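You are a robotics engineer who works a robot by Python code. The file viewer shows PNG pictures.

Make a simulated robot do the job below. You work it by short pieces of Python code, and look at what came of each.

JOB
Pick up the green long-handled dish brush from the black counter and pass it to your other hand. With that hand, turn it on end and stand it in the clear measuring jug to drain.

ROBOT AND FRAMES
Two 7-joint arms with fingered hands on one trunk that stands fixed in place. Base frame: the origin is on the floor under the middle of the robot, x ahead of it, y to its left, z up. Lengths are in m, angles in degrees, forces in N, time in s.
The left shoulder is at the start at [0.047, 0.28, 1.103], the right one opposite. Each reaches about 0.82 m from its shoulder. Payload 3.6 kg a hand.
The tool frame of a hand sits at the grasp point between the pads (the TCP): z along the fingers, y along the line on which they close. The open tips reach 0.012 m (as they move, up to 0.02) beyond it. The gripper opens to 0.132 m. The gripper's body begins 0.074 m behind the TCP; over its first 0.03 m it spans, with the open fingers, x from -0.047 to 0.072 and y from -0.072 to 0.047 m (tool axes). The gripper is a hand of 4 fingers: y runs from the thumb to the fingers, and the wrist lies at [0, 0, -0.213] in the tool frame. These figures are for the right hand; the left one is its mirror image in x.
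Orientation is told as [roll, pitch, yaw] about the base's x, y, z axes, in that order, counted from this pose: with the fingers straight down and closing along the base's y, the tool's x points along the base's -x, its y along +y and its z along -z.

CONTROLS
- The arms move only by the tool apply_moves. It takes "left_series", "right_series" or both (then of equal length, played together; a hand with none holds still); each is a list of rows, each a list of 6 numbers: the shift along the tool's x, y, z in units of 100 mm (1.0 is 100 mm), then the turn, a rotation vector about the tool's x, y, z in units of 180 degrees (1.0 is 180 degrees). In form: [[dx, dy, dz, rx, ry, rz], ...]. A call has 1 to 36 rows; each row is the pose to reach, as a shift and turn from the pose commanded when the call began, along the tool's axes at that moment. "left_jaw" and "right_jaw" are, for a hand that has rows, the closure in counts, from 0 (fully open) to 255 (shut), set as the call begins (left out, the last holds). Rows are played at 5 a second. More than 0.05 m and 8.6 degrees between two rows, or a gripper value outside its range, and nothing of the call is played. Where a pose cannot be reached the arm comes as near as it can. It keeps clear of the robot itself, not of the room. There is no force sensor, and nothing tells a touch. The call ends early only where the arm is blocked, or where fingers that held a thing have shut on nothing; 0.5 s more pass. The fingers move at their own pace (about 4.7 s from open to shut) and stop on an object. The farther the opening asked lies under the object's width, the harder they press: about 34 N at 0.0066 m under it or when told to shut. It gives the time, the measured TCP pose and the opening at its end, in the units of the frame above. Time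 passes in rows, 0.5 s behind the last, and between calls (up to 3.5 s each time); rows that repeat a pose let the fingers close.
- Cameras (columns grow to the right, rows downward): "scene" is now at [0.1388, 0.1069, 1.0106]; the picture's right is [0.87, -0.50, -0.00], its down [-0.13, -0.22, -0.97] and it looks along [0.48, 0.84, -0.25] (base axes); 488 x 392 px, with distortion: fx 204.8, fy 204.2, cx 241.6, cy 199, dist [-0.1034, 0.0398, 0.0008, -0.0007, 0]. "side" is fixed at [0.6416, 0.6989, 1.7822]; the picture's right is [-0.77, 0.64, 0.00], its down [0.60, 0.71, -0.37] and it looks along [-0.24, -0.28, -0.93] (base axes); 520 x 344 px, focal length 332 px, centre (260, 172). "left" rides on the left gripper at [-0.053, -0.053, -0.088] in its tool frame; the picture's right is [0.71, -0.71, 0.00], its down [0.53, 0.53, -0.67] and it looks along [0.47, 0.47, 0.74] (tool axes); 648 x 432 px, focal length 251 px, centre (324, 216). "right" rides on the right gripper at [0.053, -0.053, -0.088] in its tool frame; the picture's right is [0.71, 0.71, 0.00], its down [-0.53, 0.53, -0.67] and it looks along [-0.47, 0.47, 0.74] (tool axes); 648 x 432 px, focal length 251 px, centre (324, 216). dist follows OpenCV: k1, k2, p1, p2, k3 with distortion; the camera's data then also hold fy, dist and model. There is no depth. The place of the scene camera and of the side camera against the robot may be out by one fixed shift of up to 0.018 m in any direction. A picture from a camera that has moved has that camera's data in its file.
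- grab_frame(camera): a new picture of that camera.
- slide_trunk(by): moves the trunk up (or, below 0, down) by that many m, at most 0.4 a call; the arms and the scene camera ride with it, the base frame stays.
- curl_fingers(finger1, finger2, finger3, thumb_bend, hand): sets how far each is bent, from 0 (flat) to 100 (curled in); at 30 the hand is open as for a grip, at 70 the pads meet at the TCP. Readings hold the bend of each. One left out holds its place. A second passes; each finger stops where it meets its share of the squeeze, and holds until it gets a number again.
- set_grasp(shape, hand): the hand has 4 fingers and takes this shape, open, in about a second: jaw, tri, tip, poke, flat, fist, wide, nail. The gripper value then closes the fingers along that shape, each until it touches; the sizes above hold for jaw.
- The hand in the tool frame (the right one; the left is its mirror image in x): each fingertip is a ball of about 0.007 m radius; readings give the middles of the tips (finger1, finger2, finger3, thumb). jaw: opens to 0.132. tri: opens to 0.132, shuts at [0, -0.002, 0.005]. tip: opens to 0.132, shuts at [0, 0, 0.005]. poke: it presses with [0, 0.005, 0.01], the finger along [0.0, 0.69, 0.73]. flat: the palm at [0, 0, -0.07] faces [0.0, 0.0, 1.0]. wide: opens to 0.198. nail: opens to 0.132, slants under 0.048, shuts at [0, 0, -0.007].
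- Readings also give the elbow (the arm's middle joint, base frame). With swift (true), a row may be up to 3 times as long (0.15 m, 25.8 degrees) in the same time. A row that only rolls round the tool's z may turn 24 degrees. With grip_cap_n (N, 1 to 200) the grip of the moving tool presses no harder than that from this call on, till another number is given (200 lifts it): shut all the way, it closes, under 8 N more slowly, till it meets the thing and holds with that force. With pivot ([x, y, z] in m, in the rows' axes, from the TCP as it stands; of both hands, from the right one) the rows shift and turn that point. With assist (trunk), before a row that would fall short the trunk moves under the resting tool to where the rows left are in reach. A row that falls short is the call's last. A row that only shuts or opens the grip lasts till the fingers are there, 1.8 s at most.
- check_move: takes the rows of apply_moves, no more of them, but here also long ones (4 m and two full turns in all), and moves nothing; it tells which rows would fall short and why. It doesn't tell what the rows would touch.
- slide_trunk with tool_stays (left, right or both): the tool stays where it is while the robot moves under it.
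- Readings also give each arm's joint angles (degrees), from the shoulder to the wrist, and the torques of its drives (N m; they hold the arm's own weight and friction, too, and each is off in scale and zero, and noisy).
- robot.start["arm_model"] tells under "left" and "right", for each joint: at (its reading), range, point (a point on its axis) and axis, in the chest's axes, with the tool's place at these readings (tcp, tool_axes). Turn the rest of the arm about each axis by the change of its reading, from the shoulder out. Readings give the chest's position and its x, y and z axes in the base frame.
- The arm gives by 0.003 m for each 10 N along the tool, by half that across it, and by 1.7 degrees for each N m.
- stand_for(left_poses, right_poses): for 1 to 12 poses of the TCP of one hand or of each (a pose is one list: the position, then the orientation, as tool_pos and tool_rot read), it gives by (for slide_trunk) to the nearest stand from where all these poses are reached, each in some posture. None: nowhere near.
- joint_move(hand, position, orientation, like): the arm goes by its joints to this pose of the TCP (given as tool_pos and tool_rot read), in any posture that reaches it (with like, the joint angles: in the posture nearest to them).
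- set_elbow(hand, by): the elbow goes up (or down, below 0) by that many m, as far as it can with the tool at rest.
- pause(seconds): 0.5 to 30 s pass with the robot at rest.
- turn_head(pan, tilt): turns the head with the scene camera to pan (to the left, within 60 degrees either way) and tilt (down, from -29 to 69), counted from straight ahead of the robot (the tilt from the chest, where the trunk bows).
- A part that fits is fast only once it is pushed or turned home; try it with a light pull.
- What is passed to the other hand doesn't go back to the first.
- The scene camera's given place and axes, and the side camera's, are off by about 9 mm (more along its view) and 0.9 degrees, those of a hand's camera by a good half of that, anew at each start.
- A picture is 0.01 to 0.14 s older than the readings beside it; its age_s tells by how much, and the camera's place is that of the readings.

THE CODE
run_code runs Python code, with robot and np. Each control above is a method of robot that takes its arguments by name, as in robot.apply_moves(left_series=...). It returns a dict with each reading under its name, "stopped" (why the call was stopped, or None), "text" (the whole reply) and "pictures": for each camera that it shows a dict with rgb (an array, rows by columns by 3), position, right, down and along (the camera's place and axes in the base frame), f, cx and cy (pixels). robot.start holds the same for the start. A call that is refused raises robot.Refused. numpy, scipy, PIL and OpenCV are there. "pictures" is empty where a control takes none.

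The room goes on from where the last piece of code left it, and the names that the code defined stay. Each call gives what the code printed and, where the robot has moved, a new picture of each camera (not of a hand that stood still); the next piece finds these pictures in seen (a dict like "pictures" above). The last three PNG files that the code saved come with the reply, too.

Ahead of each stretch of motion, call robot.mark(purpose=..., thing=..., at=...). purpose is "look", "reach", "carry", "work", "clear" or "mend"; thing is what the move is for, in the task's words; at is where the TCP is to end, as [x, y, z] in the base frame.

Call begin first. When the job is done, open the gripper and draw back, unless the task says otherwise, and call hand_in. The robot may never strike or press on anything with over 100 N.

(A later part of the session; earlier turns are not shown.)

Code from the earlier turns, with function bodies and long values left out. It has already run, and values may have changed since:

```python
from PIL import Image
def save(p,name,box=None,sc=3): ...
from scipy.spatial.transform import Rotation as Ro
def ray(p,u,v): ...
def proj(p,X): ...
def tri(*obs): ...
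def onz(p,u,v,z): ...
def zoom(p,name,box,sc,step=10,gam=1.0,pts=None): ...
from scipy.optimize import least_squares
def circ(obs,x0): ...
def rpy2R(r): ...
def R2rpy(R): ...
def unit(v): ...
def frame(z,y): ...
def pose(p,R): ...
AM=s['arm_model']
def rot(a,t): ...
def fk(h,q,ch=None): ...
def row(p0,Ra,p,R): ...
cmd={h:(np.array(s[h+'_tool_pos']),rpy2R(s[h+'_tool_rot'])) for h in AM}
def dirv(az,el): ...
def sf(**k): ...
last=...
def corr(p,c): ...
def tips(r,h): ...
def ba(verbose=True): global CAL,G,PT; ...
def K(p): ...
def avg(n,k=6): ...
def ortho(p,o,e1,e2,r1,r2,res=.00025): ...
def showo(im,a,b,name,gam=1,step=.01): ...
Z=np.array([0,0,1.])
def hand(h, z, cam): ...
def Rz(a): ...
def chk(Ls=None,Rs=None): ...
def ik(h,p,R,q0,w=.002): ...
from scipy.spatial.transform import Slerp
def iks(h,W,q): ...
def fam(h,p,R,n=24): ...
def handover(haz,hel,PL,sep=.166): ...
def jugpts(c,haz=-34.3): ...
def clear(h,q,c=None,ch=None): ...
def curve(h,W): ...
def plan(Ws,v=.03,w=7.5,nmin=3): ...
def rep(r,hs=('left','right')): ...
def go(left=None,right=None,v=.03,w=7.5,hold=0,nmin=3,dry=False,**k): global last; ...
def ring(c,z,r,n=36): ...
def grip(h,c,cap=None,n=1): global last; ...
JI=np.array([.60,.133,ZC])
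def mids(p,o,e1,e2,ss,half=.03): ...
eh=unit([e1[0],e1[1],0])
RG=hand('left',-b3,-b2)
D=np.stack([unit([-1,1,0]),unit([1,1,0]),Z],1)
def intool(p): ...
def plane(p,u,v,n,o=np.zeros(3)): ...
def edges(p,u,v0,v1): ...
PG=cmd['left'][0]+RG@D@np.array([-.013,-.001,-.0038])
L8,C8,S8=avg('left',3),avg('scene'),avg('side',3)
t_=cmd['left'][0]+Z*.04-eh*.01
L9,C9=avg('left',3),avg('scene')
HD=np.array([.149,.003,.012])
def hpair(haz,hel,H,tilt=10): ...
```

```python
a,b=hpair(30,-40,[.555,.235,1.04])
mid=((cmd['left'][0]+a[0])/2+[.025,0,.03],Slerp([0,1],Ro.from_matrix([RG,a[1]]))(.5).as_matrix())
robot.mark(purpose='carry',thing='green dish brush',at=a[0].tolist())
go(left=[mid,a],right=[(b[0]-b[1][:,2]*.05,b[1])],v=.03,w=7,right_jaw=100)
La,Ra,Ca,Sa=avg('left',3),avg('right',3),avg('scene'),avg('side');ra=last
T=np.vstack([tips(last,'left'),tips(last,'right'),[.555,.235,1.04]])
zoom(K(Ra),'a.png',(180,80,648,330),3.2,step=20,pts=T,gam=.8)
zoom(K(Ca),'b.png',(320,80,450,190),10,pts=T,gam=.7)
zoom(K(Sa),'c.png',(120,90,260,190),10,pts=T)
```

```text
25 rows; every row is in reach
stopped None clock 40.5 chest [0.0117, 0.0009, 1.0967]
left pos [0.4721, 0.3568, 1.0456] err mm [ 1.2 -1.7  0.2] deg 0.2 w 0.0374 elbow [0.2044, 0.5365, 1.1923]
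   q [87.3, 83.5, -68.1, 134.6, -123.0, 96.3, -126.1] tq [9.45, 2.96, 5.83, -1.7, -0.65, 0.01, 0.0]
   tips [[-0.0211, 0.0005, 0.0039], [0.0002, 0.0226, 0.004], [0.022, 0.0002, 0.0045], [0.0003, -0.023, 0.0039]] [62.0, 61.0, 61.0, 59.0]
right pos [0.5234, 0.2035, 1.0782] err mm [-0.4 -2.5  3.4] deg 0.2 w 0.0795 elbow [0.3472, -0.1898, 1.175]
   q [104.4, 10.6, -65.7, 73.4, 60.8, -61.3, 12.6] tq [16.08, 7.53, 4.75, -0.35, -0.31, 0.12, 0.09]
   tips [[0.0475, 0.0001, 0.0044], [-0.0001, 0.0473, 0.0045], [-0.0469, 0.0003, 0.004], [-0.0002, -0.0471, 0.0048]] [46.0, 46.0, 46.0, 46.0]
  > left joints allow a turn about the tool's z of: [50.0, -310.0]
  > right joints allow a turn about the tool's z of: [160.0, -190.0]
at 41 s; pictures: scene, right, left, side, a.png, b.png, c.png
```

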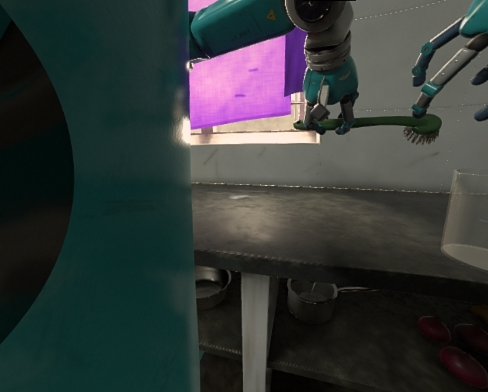

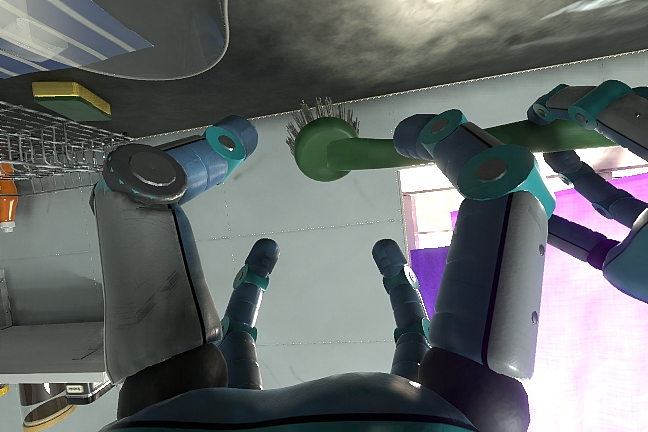

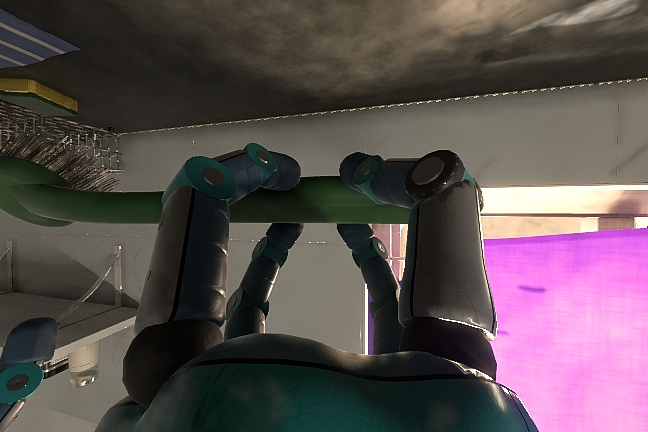

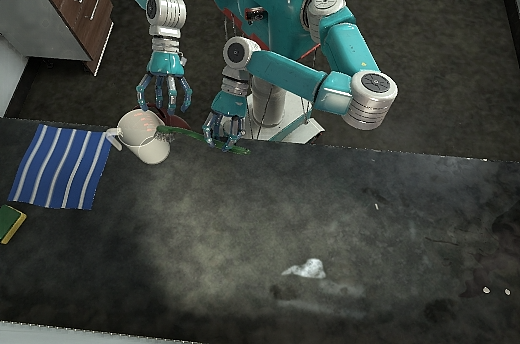

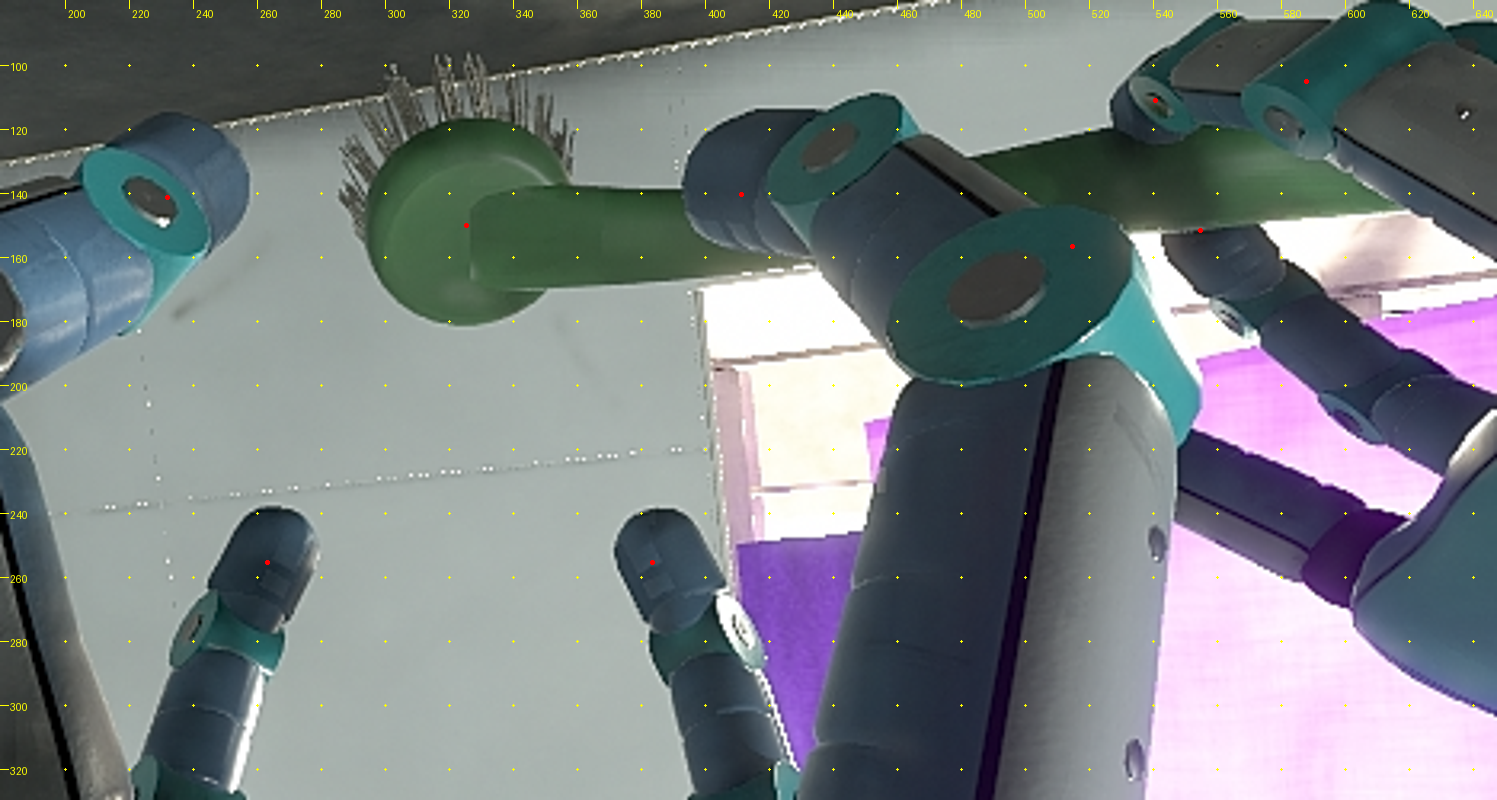

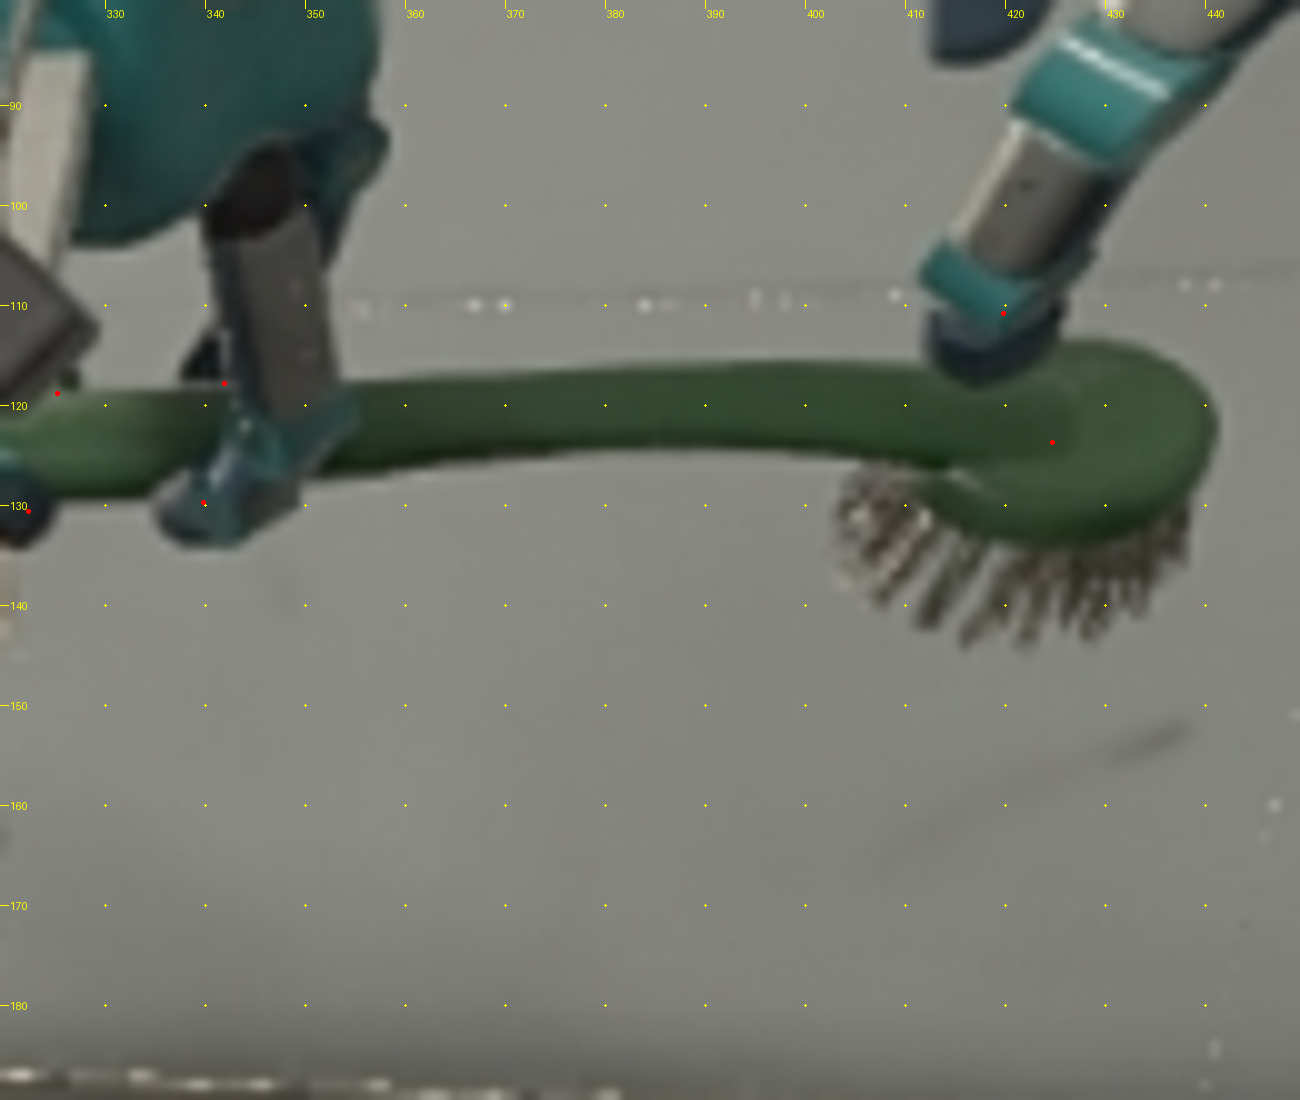

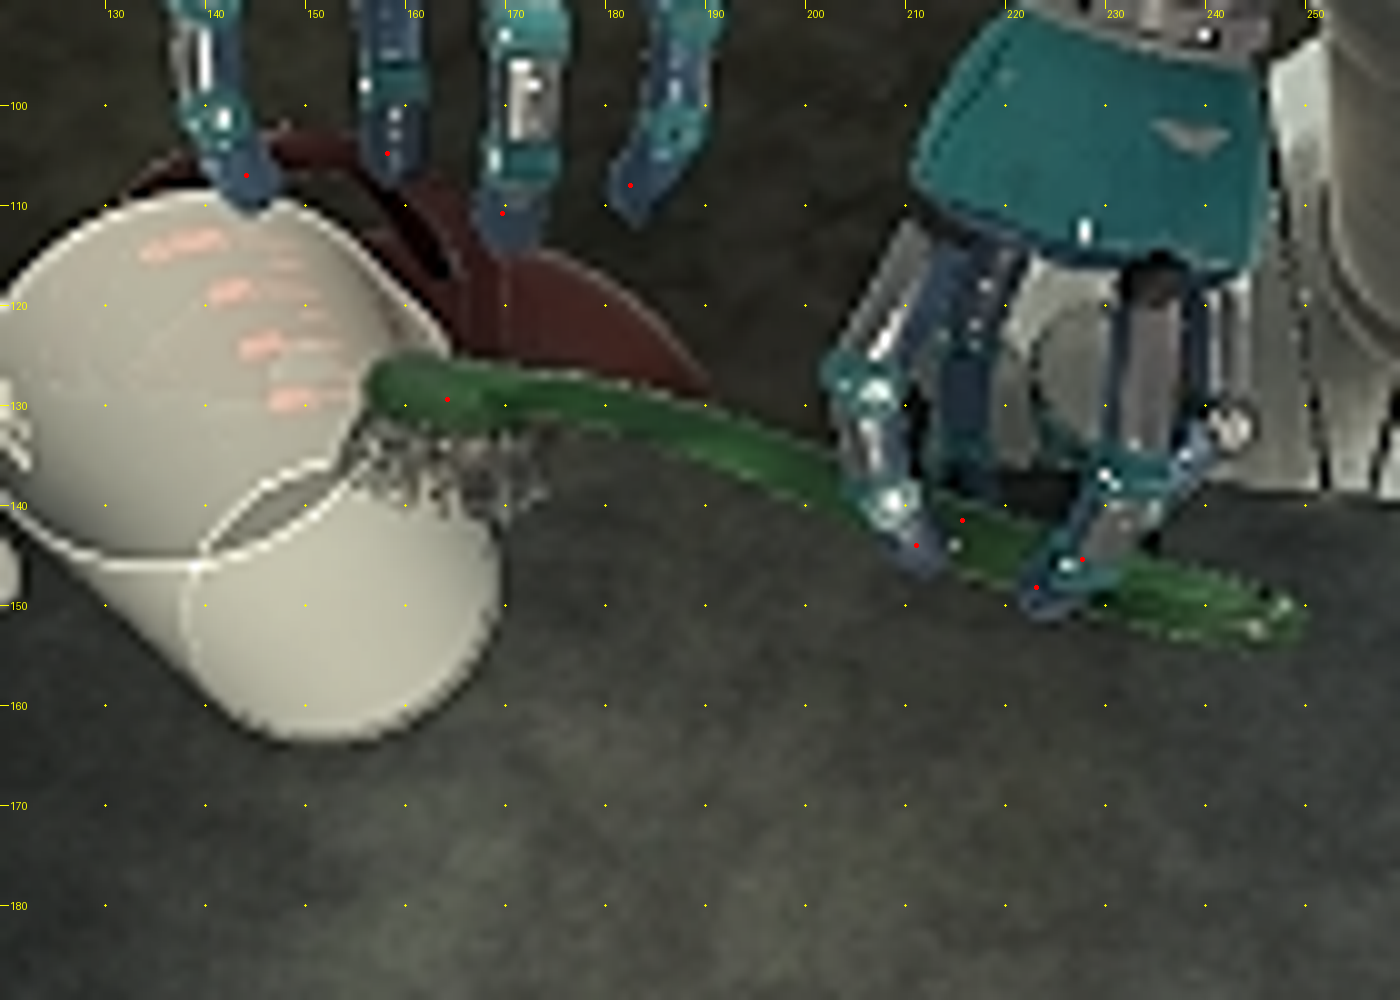

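```python
zoom(K(Ra),'a.png',(275,90,385,190),12,gam=.8)
zoom(K(La),'b.png',(0,120,140,240),9,gam=.5)
zoom(K(Sa),'c.png',(145,115,205,150),22,step=5,gam=.7)
```

```text
at 41 s; pictures: a.png, b.png, c.png
```

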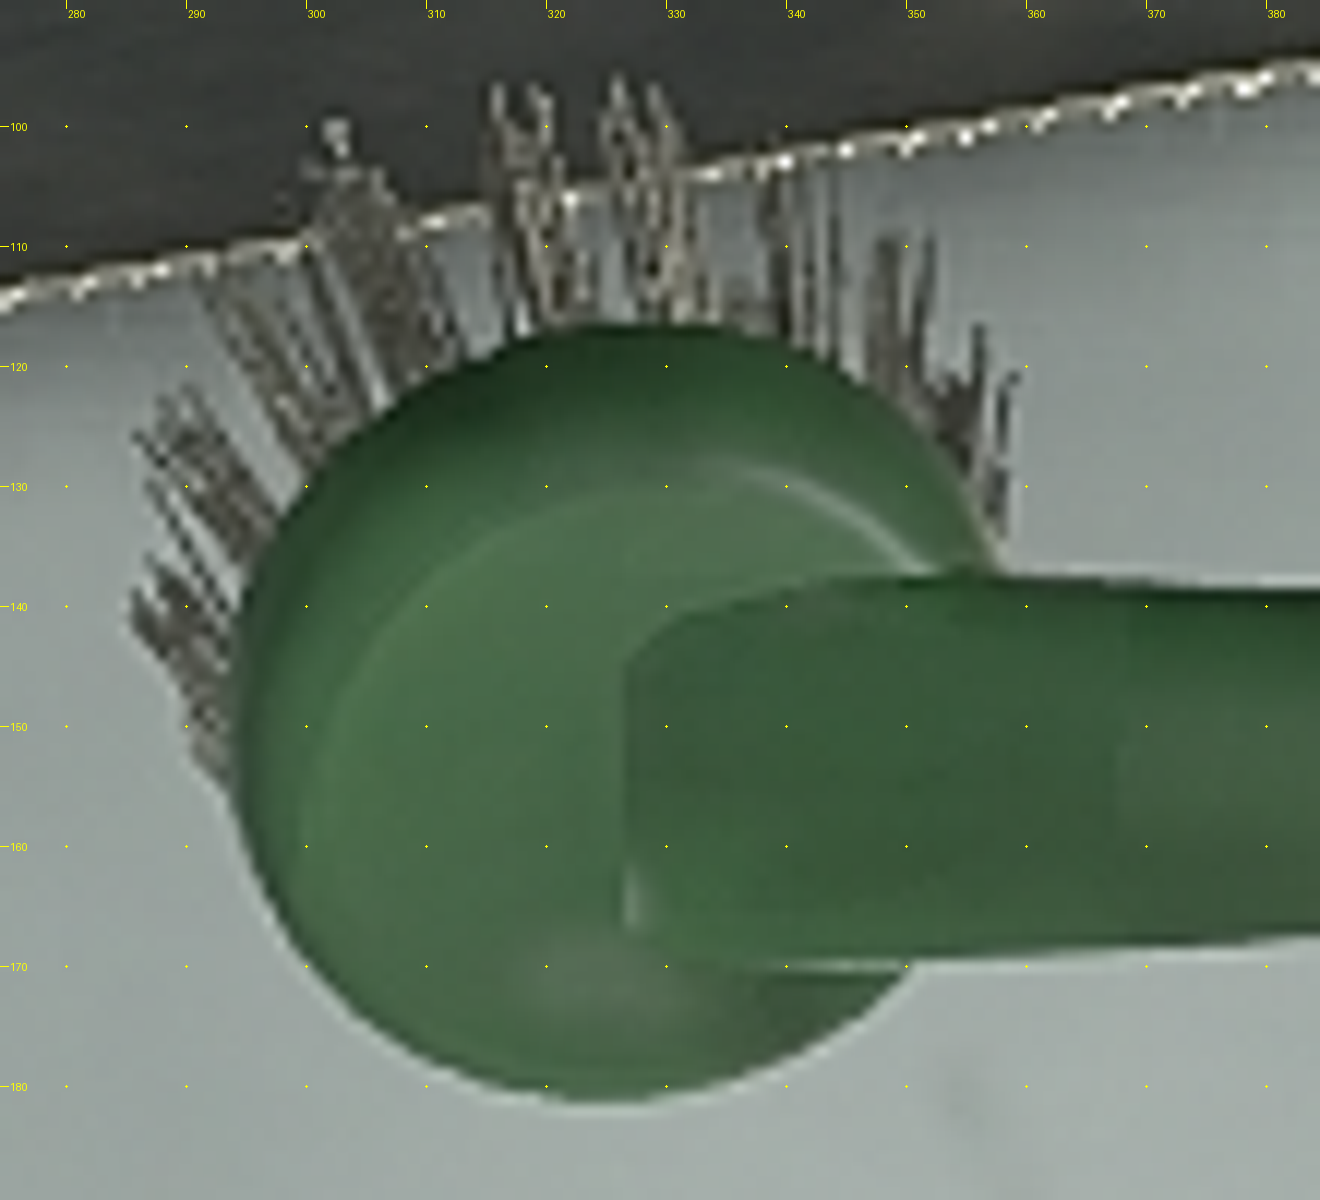

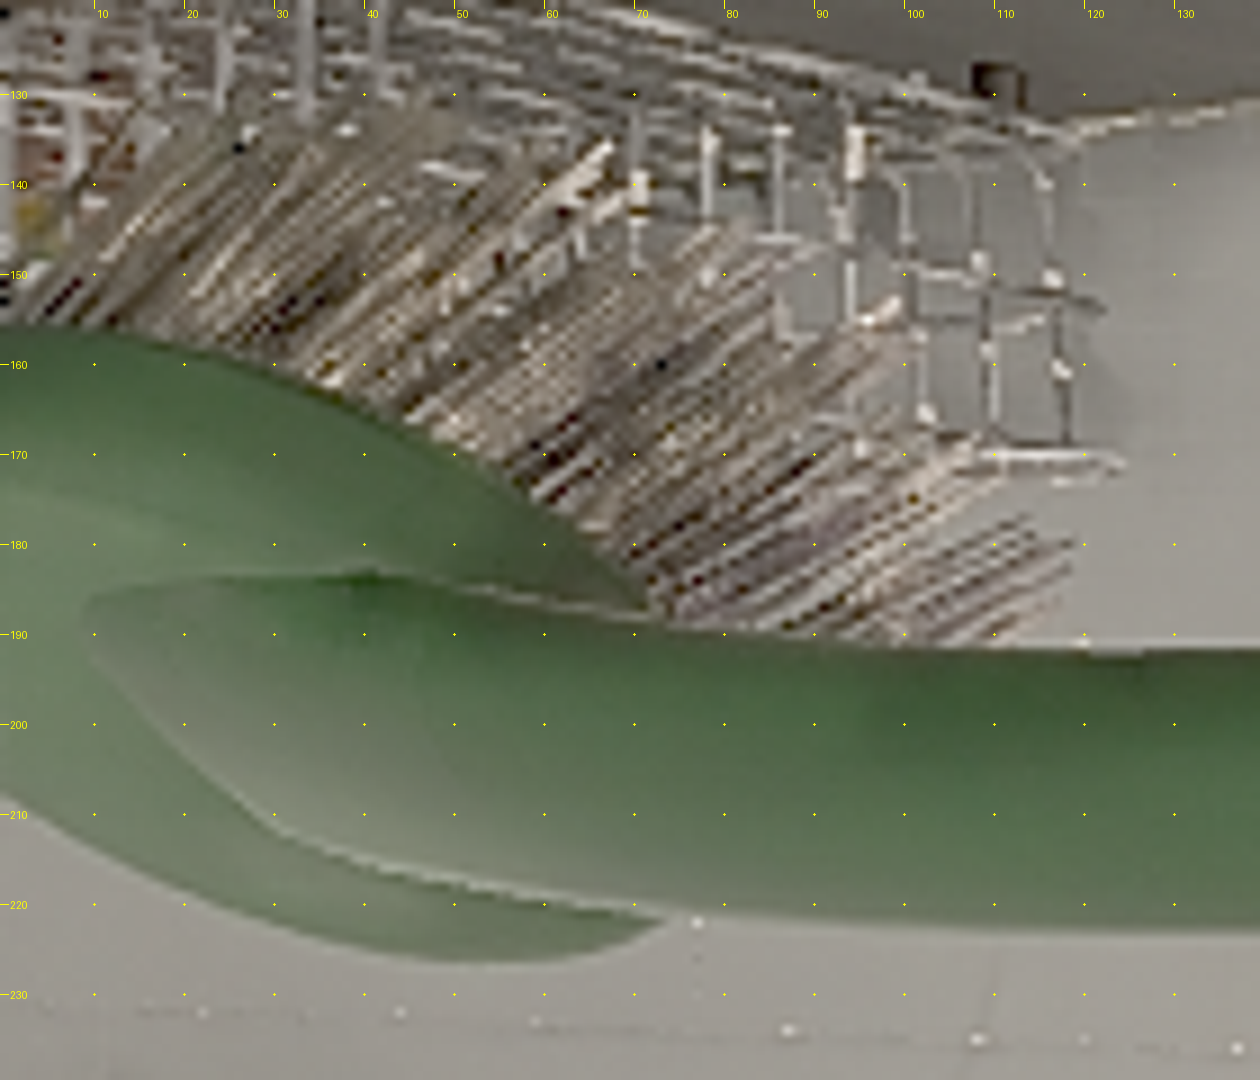

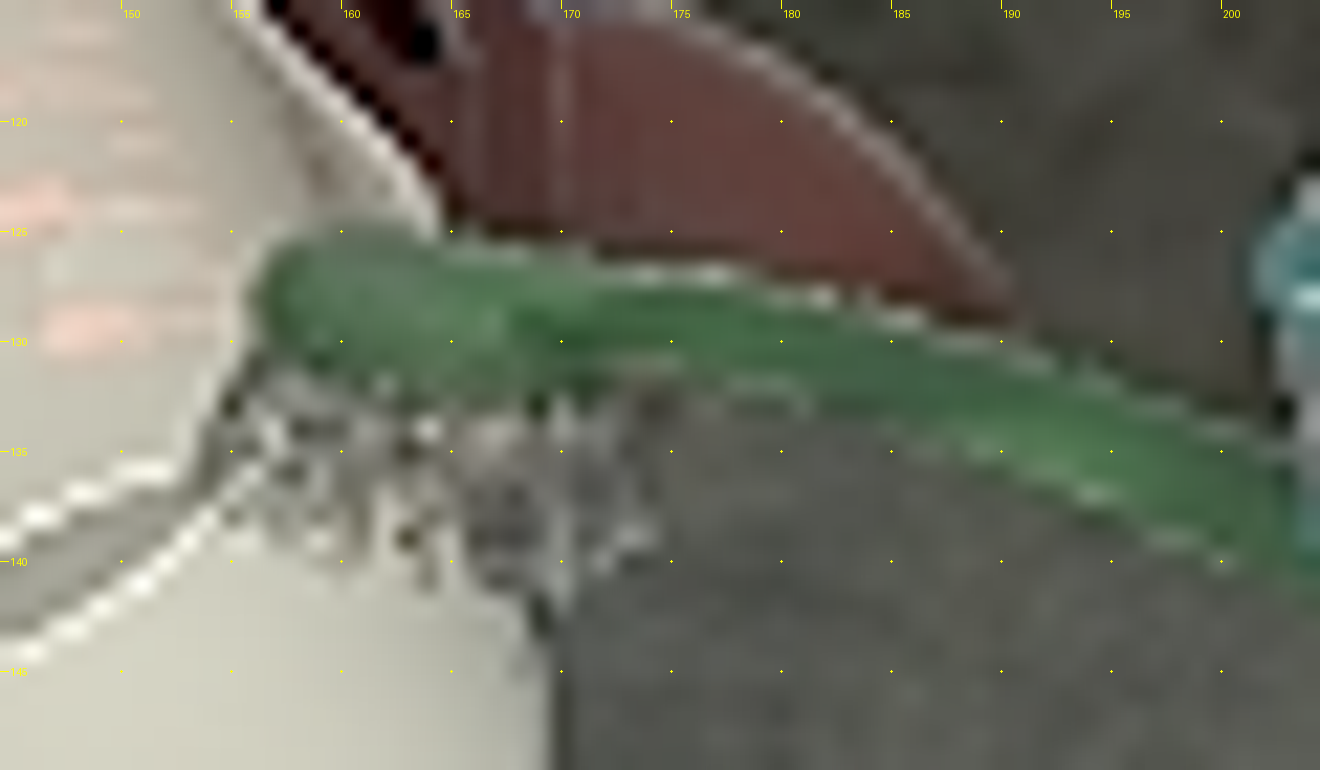

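```python
sil=[(Ra,[(328,116.4),(310,121.5),(300,130),(294,148),(296,162),(303,173),(314,179.5),(325,181.5),(338,179),(348,172.5),(356,134),(350,124.5),(340,118.2)]),
(La,[(2,155.5),(20,157.5),(40,164.3),(60,176.5),(70,185),(2,209),(20,219.3),(40,225.3),(55,226.5),(68,224.5)]),
(Ca,[(429,113.3),(437,116),(441.2,122.5),(438,129),(426,134.3),(416,132.3),(411,128.5)]),
(Sa,[(156,128),(160,124.7),(158,130.8),(162,132.3),(168,133.2)])]
topring=[(330,130.5),(315,133.5),(305,142),(299.6,156),(343,133.5)]
Pr=np.array(ra['right_tool_pos']);Rr_=cmd['right'][1]
# right diagonal frame: a toward the head's far end, l away from the camera, z along the fingers
DR=np.stack([unit([-1,-1,0]),unit([-1,1,0]),Z],1);print((Rr_@DR).T.round(2))
F=Rr_@DR;th=np.linspace(0,2*np.pi,720)
KS=[(K(p),uv) for p,uv in sil]
def disc(x):
    n=unit(F@[x[3],x[4],1]);u1=unit(np.cross(n,F[:,0]));u2=np.cross(n,u1);c=Pr+F@x[:3]
    return c,n,np.outer(np.cos(th),u1)+np.outer(np.sin(th),u2)
def f(x):
    c,n,U=disc(x);r=[]
    for i,(p,uv) in enumerate(KS):
        off=x[8+2*i]*p['right']+x[9+2*i]*p['down']
        for u_,v_ in uv:
            o,d=ray(p,u_,v_);r.append((np.linalg.norm(np.cross(c+off+x[5]*U-o,d),axis=1).min()-x[6])/np.linalg.norm(c-o)*p['f']/.5)
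        if i==0:
            for u_,v_ in topring:
                ct=c+off-n*x[6];r.append((np.linalg.norm(plane(p,u_,v_,n,ct)-ct)-x[7])/.0006)
    return np.r_[r,x[8:]/np.repeat([.0012,.002,.003,.002],2)]
o=least_squares(f,np.r_[0,0,.056,0,0,.015,.005,.016,np.zeros(8)],x_scale=np.r_[[.001]*3,.05,.05,[.001]*11])
print(o.x.round(4),np.degrees(np.arctan(o.x[3:5])),np.abs(o.fun).max())
Hc,Hn,_=disc(o.x);print(Hc,Hn)
end,e=tri((K(Sa),250,152),(K(Ca),293.5,126));print('end',end,e,(end-Hc)@F)
zoom(K(Ca),'a.png',(280,100,400,150),12,gam=.7)
```

```text
[[ 0.61 -0.79 -0.11]
 [ 0.56  0.32  0.77]
 [ 0.57  0.53 -0.63]]
[-0.0021 -0.002   0.0577  0.0975  0.0238  0.0137  0.0068  0.0161  0.      0.0006  0.0004 -0.0018  0.0004  0.0001 -0.     -0.0006] [5.56655443 1.36191972] 1.3660752583421818
[0.55373774 0.2349852  1.04037045] [ 0.63577253  0.456298   -0.62256359]
end [0.4296 0.4198 1.0415] [0.001, 0.001] [-0.22088322 -0.00884019  0.02646544]
at 41 s; pictures: a.png
```

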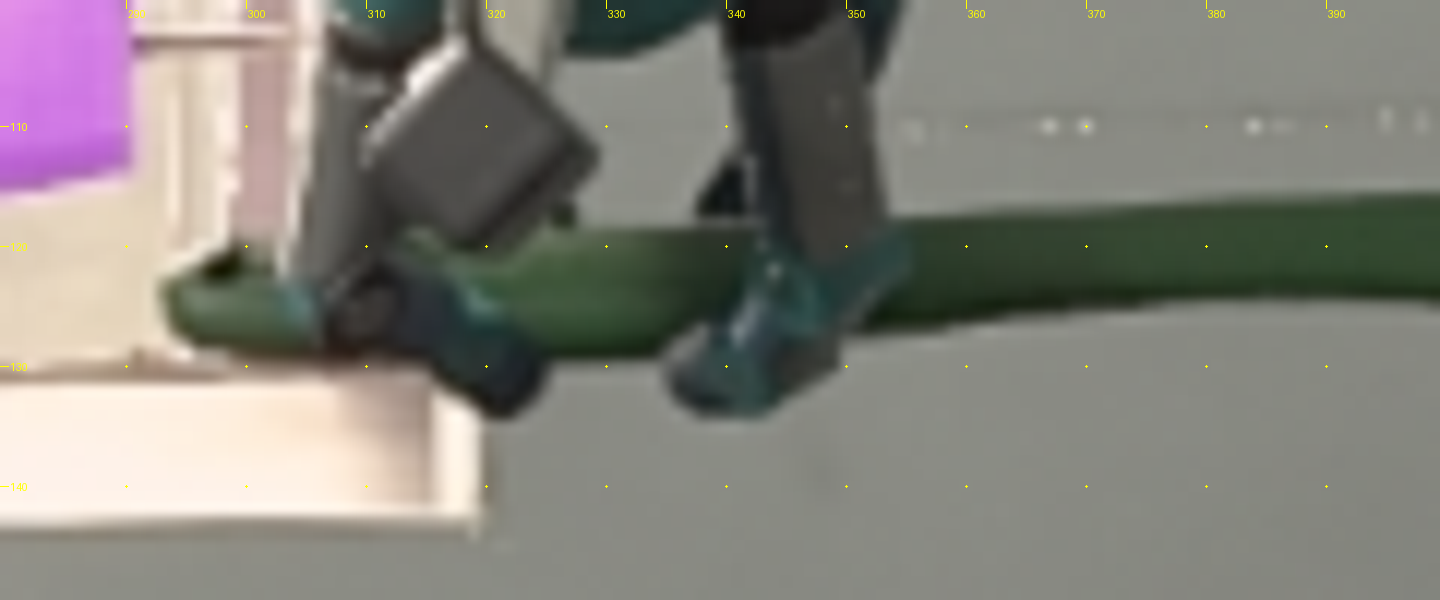

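```python
end,e=tri((K(Sa),250,152),(K(Ca),293.5,124.5))
av=unit(Hc-end);av=unit(av-Hn*(av@Hn))
lv=np.cross(av,Hn);print(lv@F)
RRg=hand('right',Hn,-lv)
offR=Pr-cmd['right'][0]
PRg=Hc-Hn*.0045-offR
robot.mark(purpose='reach',thing='green dish brush',at=PRg.tolist())
go(right=[(PRg-Hn*.02,RRg),(PRg,RRg)],v=.014)
Lb,Rb,Cb,Sb=avg('left',3),avg('right',3),avg('scene'),avg('side');rb=last
T=np.vstack([tips(last,'right'),Hc])
zoom(K(Rb),'a.png',(180,80,480,300),4.5,step=20,pts=T,gam=.8)
zoom(K(Cb),'b.png',(380,80,480,170),10,pts=T,gam=.7)
zoom(K(Sb),'c.png',(130,100,205,150),16,pts=T,gam=.7)
```

```text
[-0.02759509  0.99939709 -0.02107067]
8 rows; right hand would fall short: row 6, 7, 8 (row 6: the arm would meet the robot's body; short by 0.005 m and 0.0 degrees; no clear posture reaches the last pose from here; it does with the tool turned by [8.0, 5.0, 12.0] degrees about the base axes; with assist the robot looks for a place from which the rows are in reach)
at 41 s; pictures: scene, side, a.png, b.png, c.png
```

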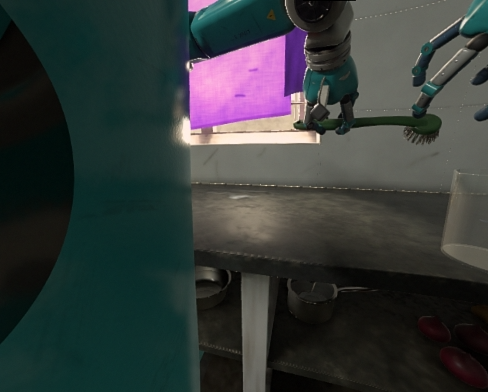

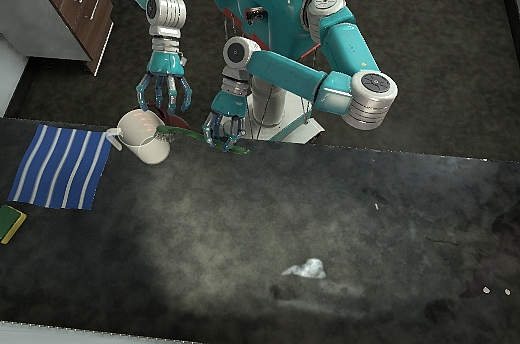

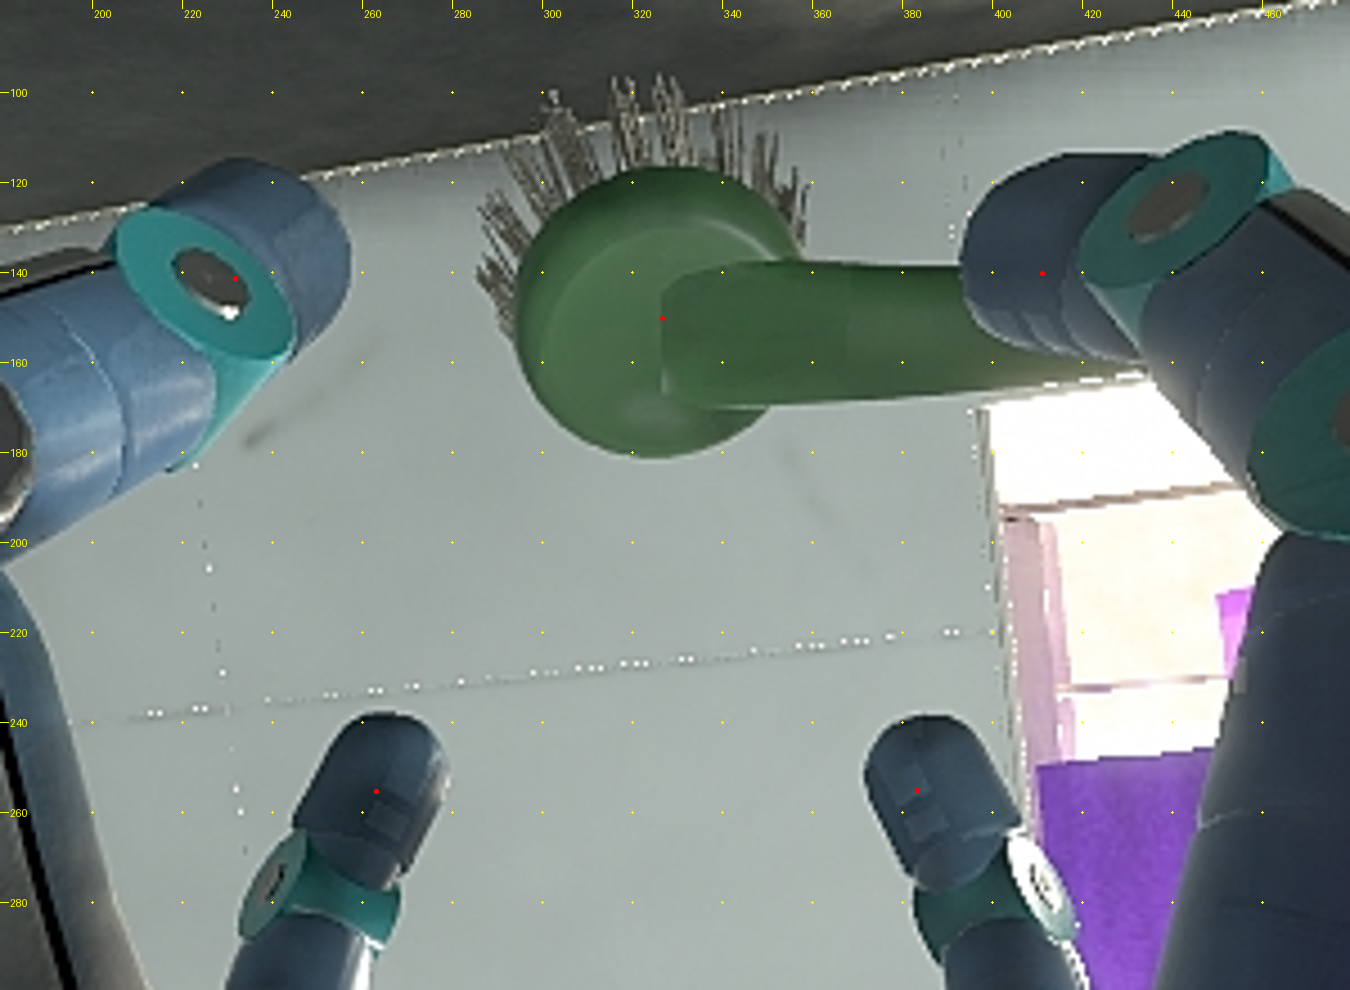

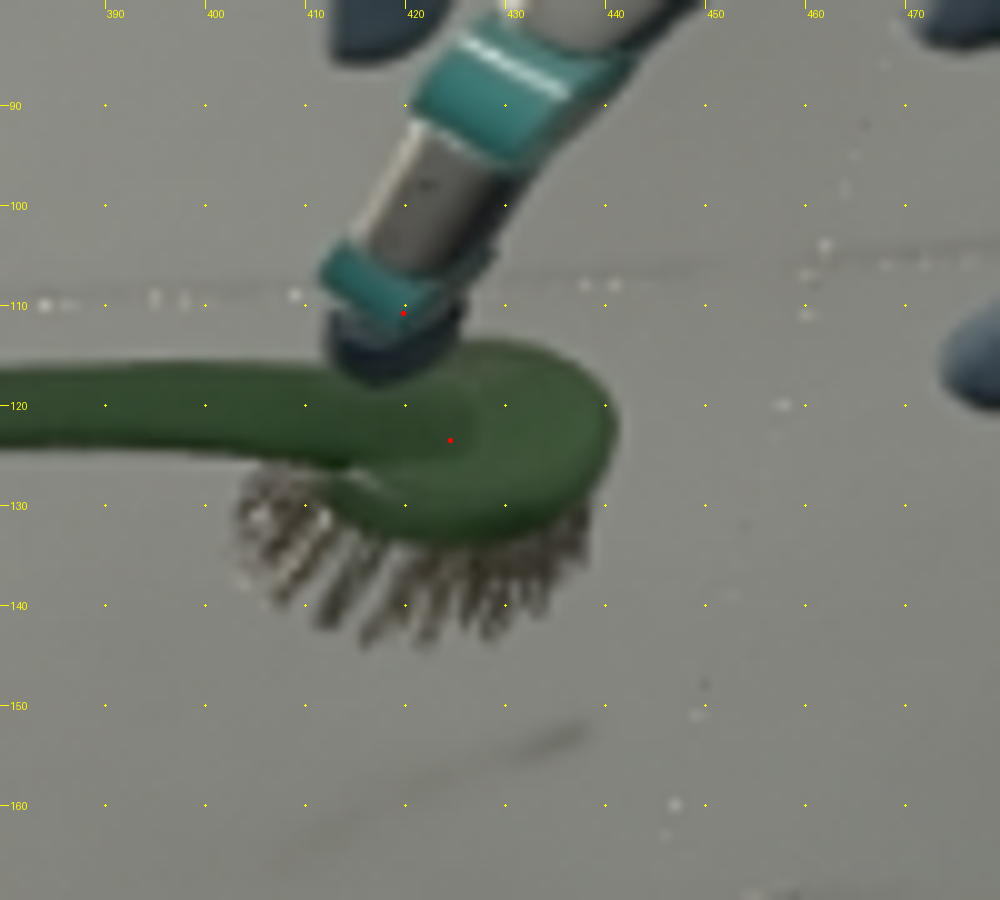

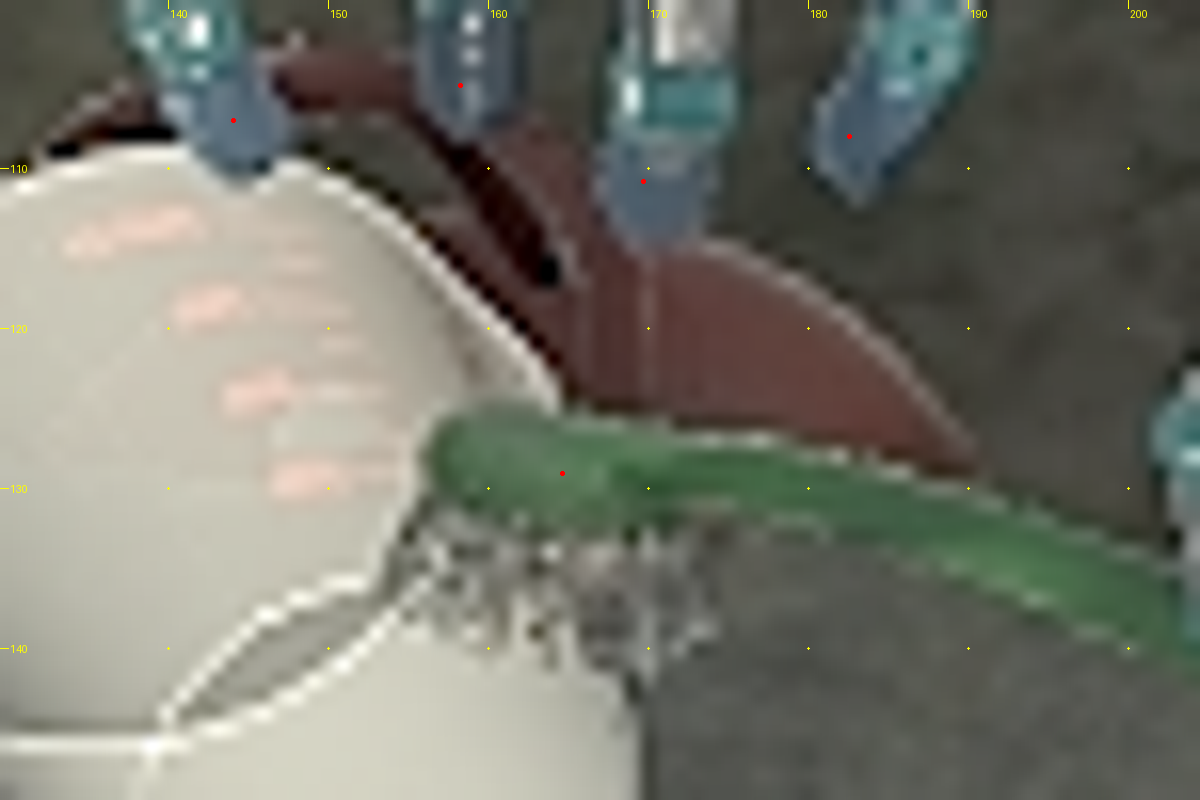

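```python
sh_=np.array([.004,-.025,0.]);PL0,RL0=cmd['left']
robot.mark(purpose='reach',thing='green dish brush',at=(PRg+sh_).tolist())
r=go(left=[(PL0+sh_,RL0)],right=[(PRg+sh_,RRg)],v=.012)
if r:
    Hc=Hc+sh_;end=end+sh_
    Lb,Rb,Cb,Sb=avg('left',3),avg('right',3),avg('scene'),avg('side');rb=last
    T=np.vstack([tips(last,'right'),Hc])
    zoom(K(Rb),'a.png',(180,80,480,300),4.5,step=20,pts=T,gam=.8)
    zoom(K(Cb),'b.png',(388,80,488,170),10,pts=T,gam=.7)
    zoom(K(Sb),'c.png',(125,95,200,145),16,pts=T,gam=.7)
```

```text
8 rows; every row is in reach
stopped None clock 42.6 chest [0.0118, 0.0008, 1.0967]
left pos [0.4754, 0.3323, 1.0457] err mm [ 0.5 -1.2  0.3] deg 0.2 w 0.0374 elbow [0.2312, 0.523, 1.1893]
   q [88.7, 78.1, -68.3, 133.6, -122.8, 100.1, -123.4] tq [10.33, 2.88, 5.94, -1.69, -0.63, 0.05, -0.01]
   tips [[-0.0211, 0.0005, 0.0039], [0.0002, 0.0226, 0.004], [0.022, 0.0002, 0.0045], [0.0003, -0.023, 0.0039]] [62.0, 61.0, 61.0, 59.0]
right pos [0.5522, 0.2092, 1.0404] err mm [-3.1 -1.2  0.6] deg 0.2 w 0.0795 elbow [0.3447, -0.167, 1.1514]
   q [103.2, 6.0, -69.9, 66.0, 54.9, -59.0, 12.7] tq [17.07, 6.52, 4.56, -0.42, -0.34, 0.12, 0.08]
   tips [[0.0475, 0.0001, 0.0044], [-0.0001, 0.0473, 0.0045], [-0.0469, 0.0003, 0.004], [-0.0002, -0.0471, 0.0048]] [46.0, 46.0, 46.0, 46.0]
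  > left joints allow a turn about the tool's z of: [50.0, -300.0]
  > right joints allow a turn about the tool's z of: [120.0, -130.0]
at 43 s; pictures: scene, right, left, side, a.png, b.png, c.png
```

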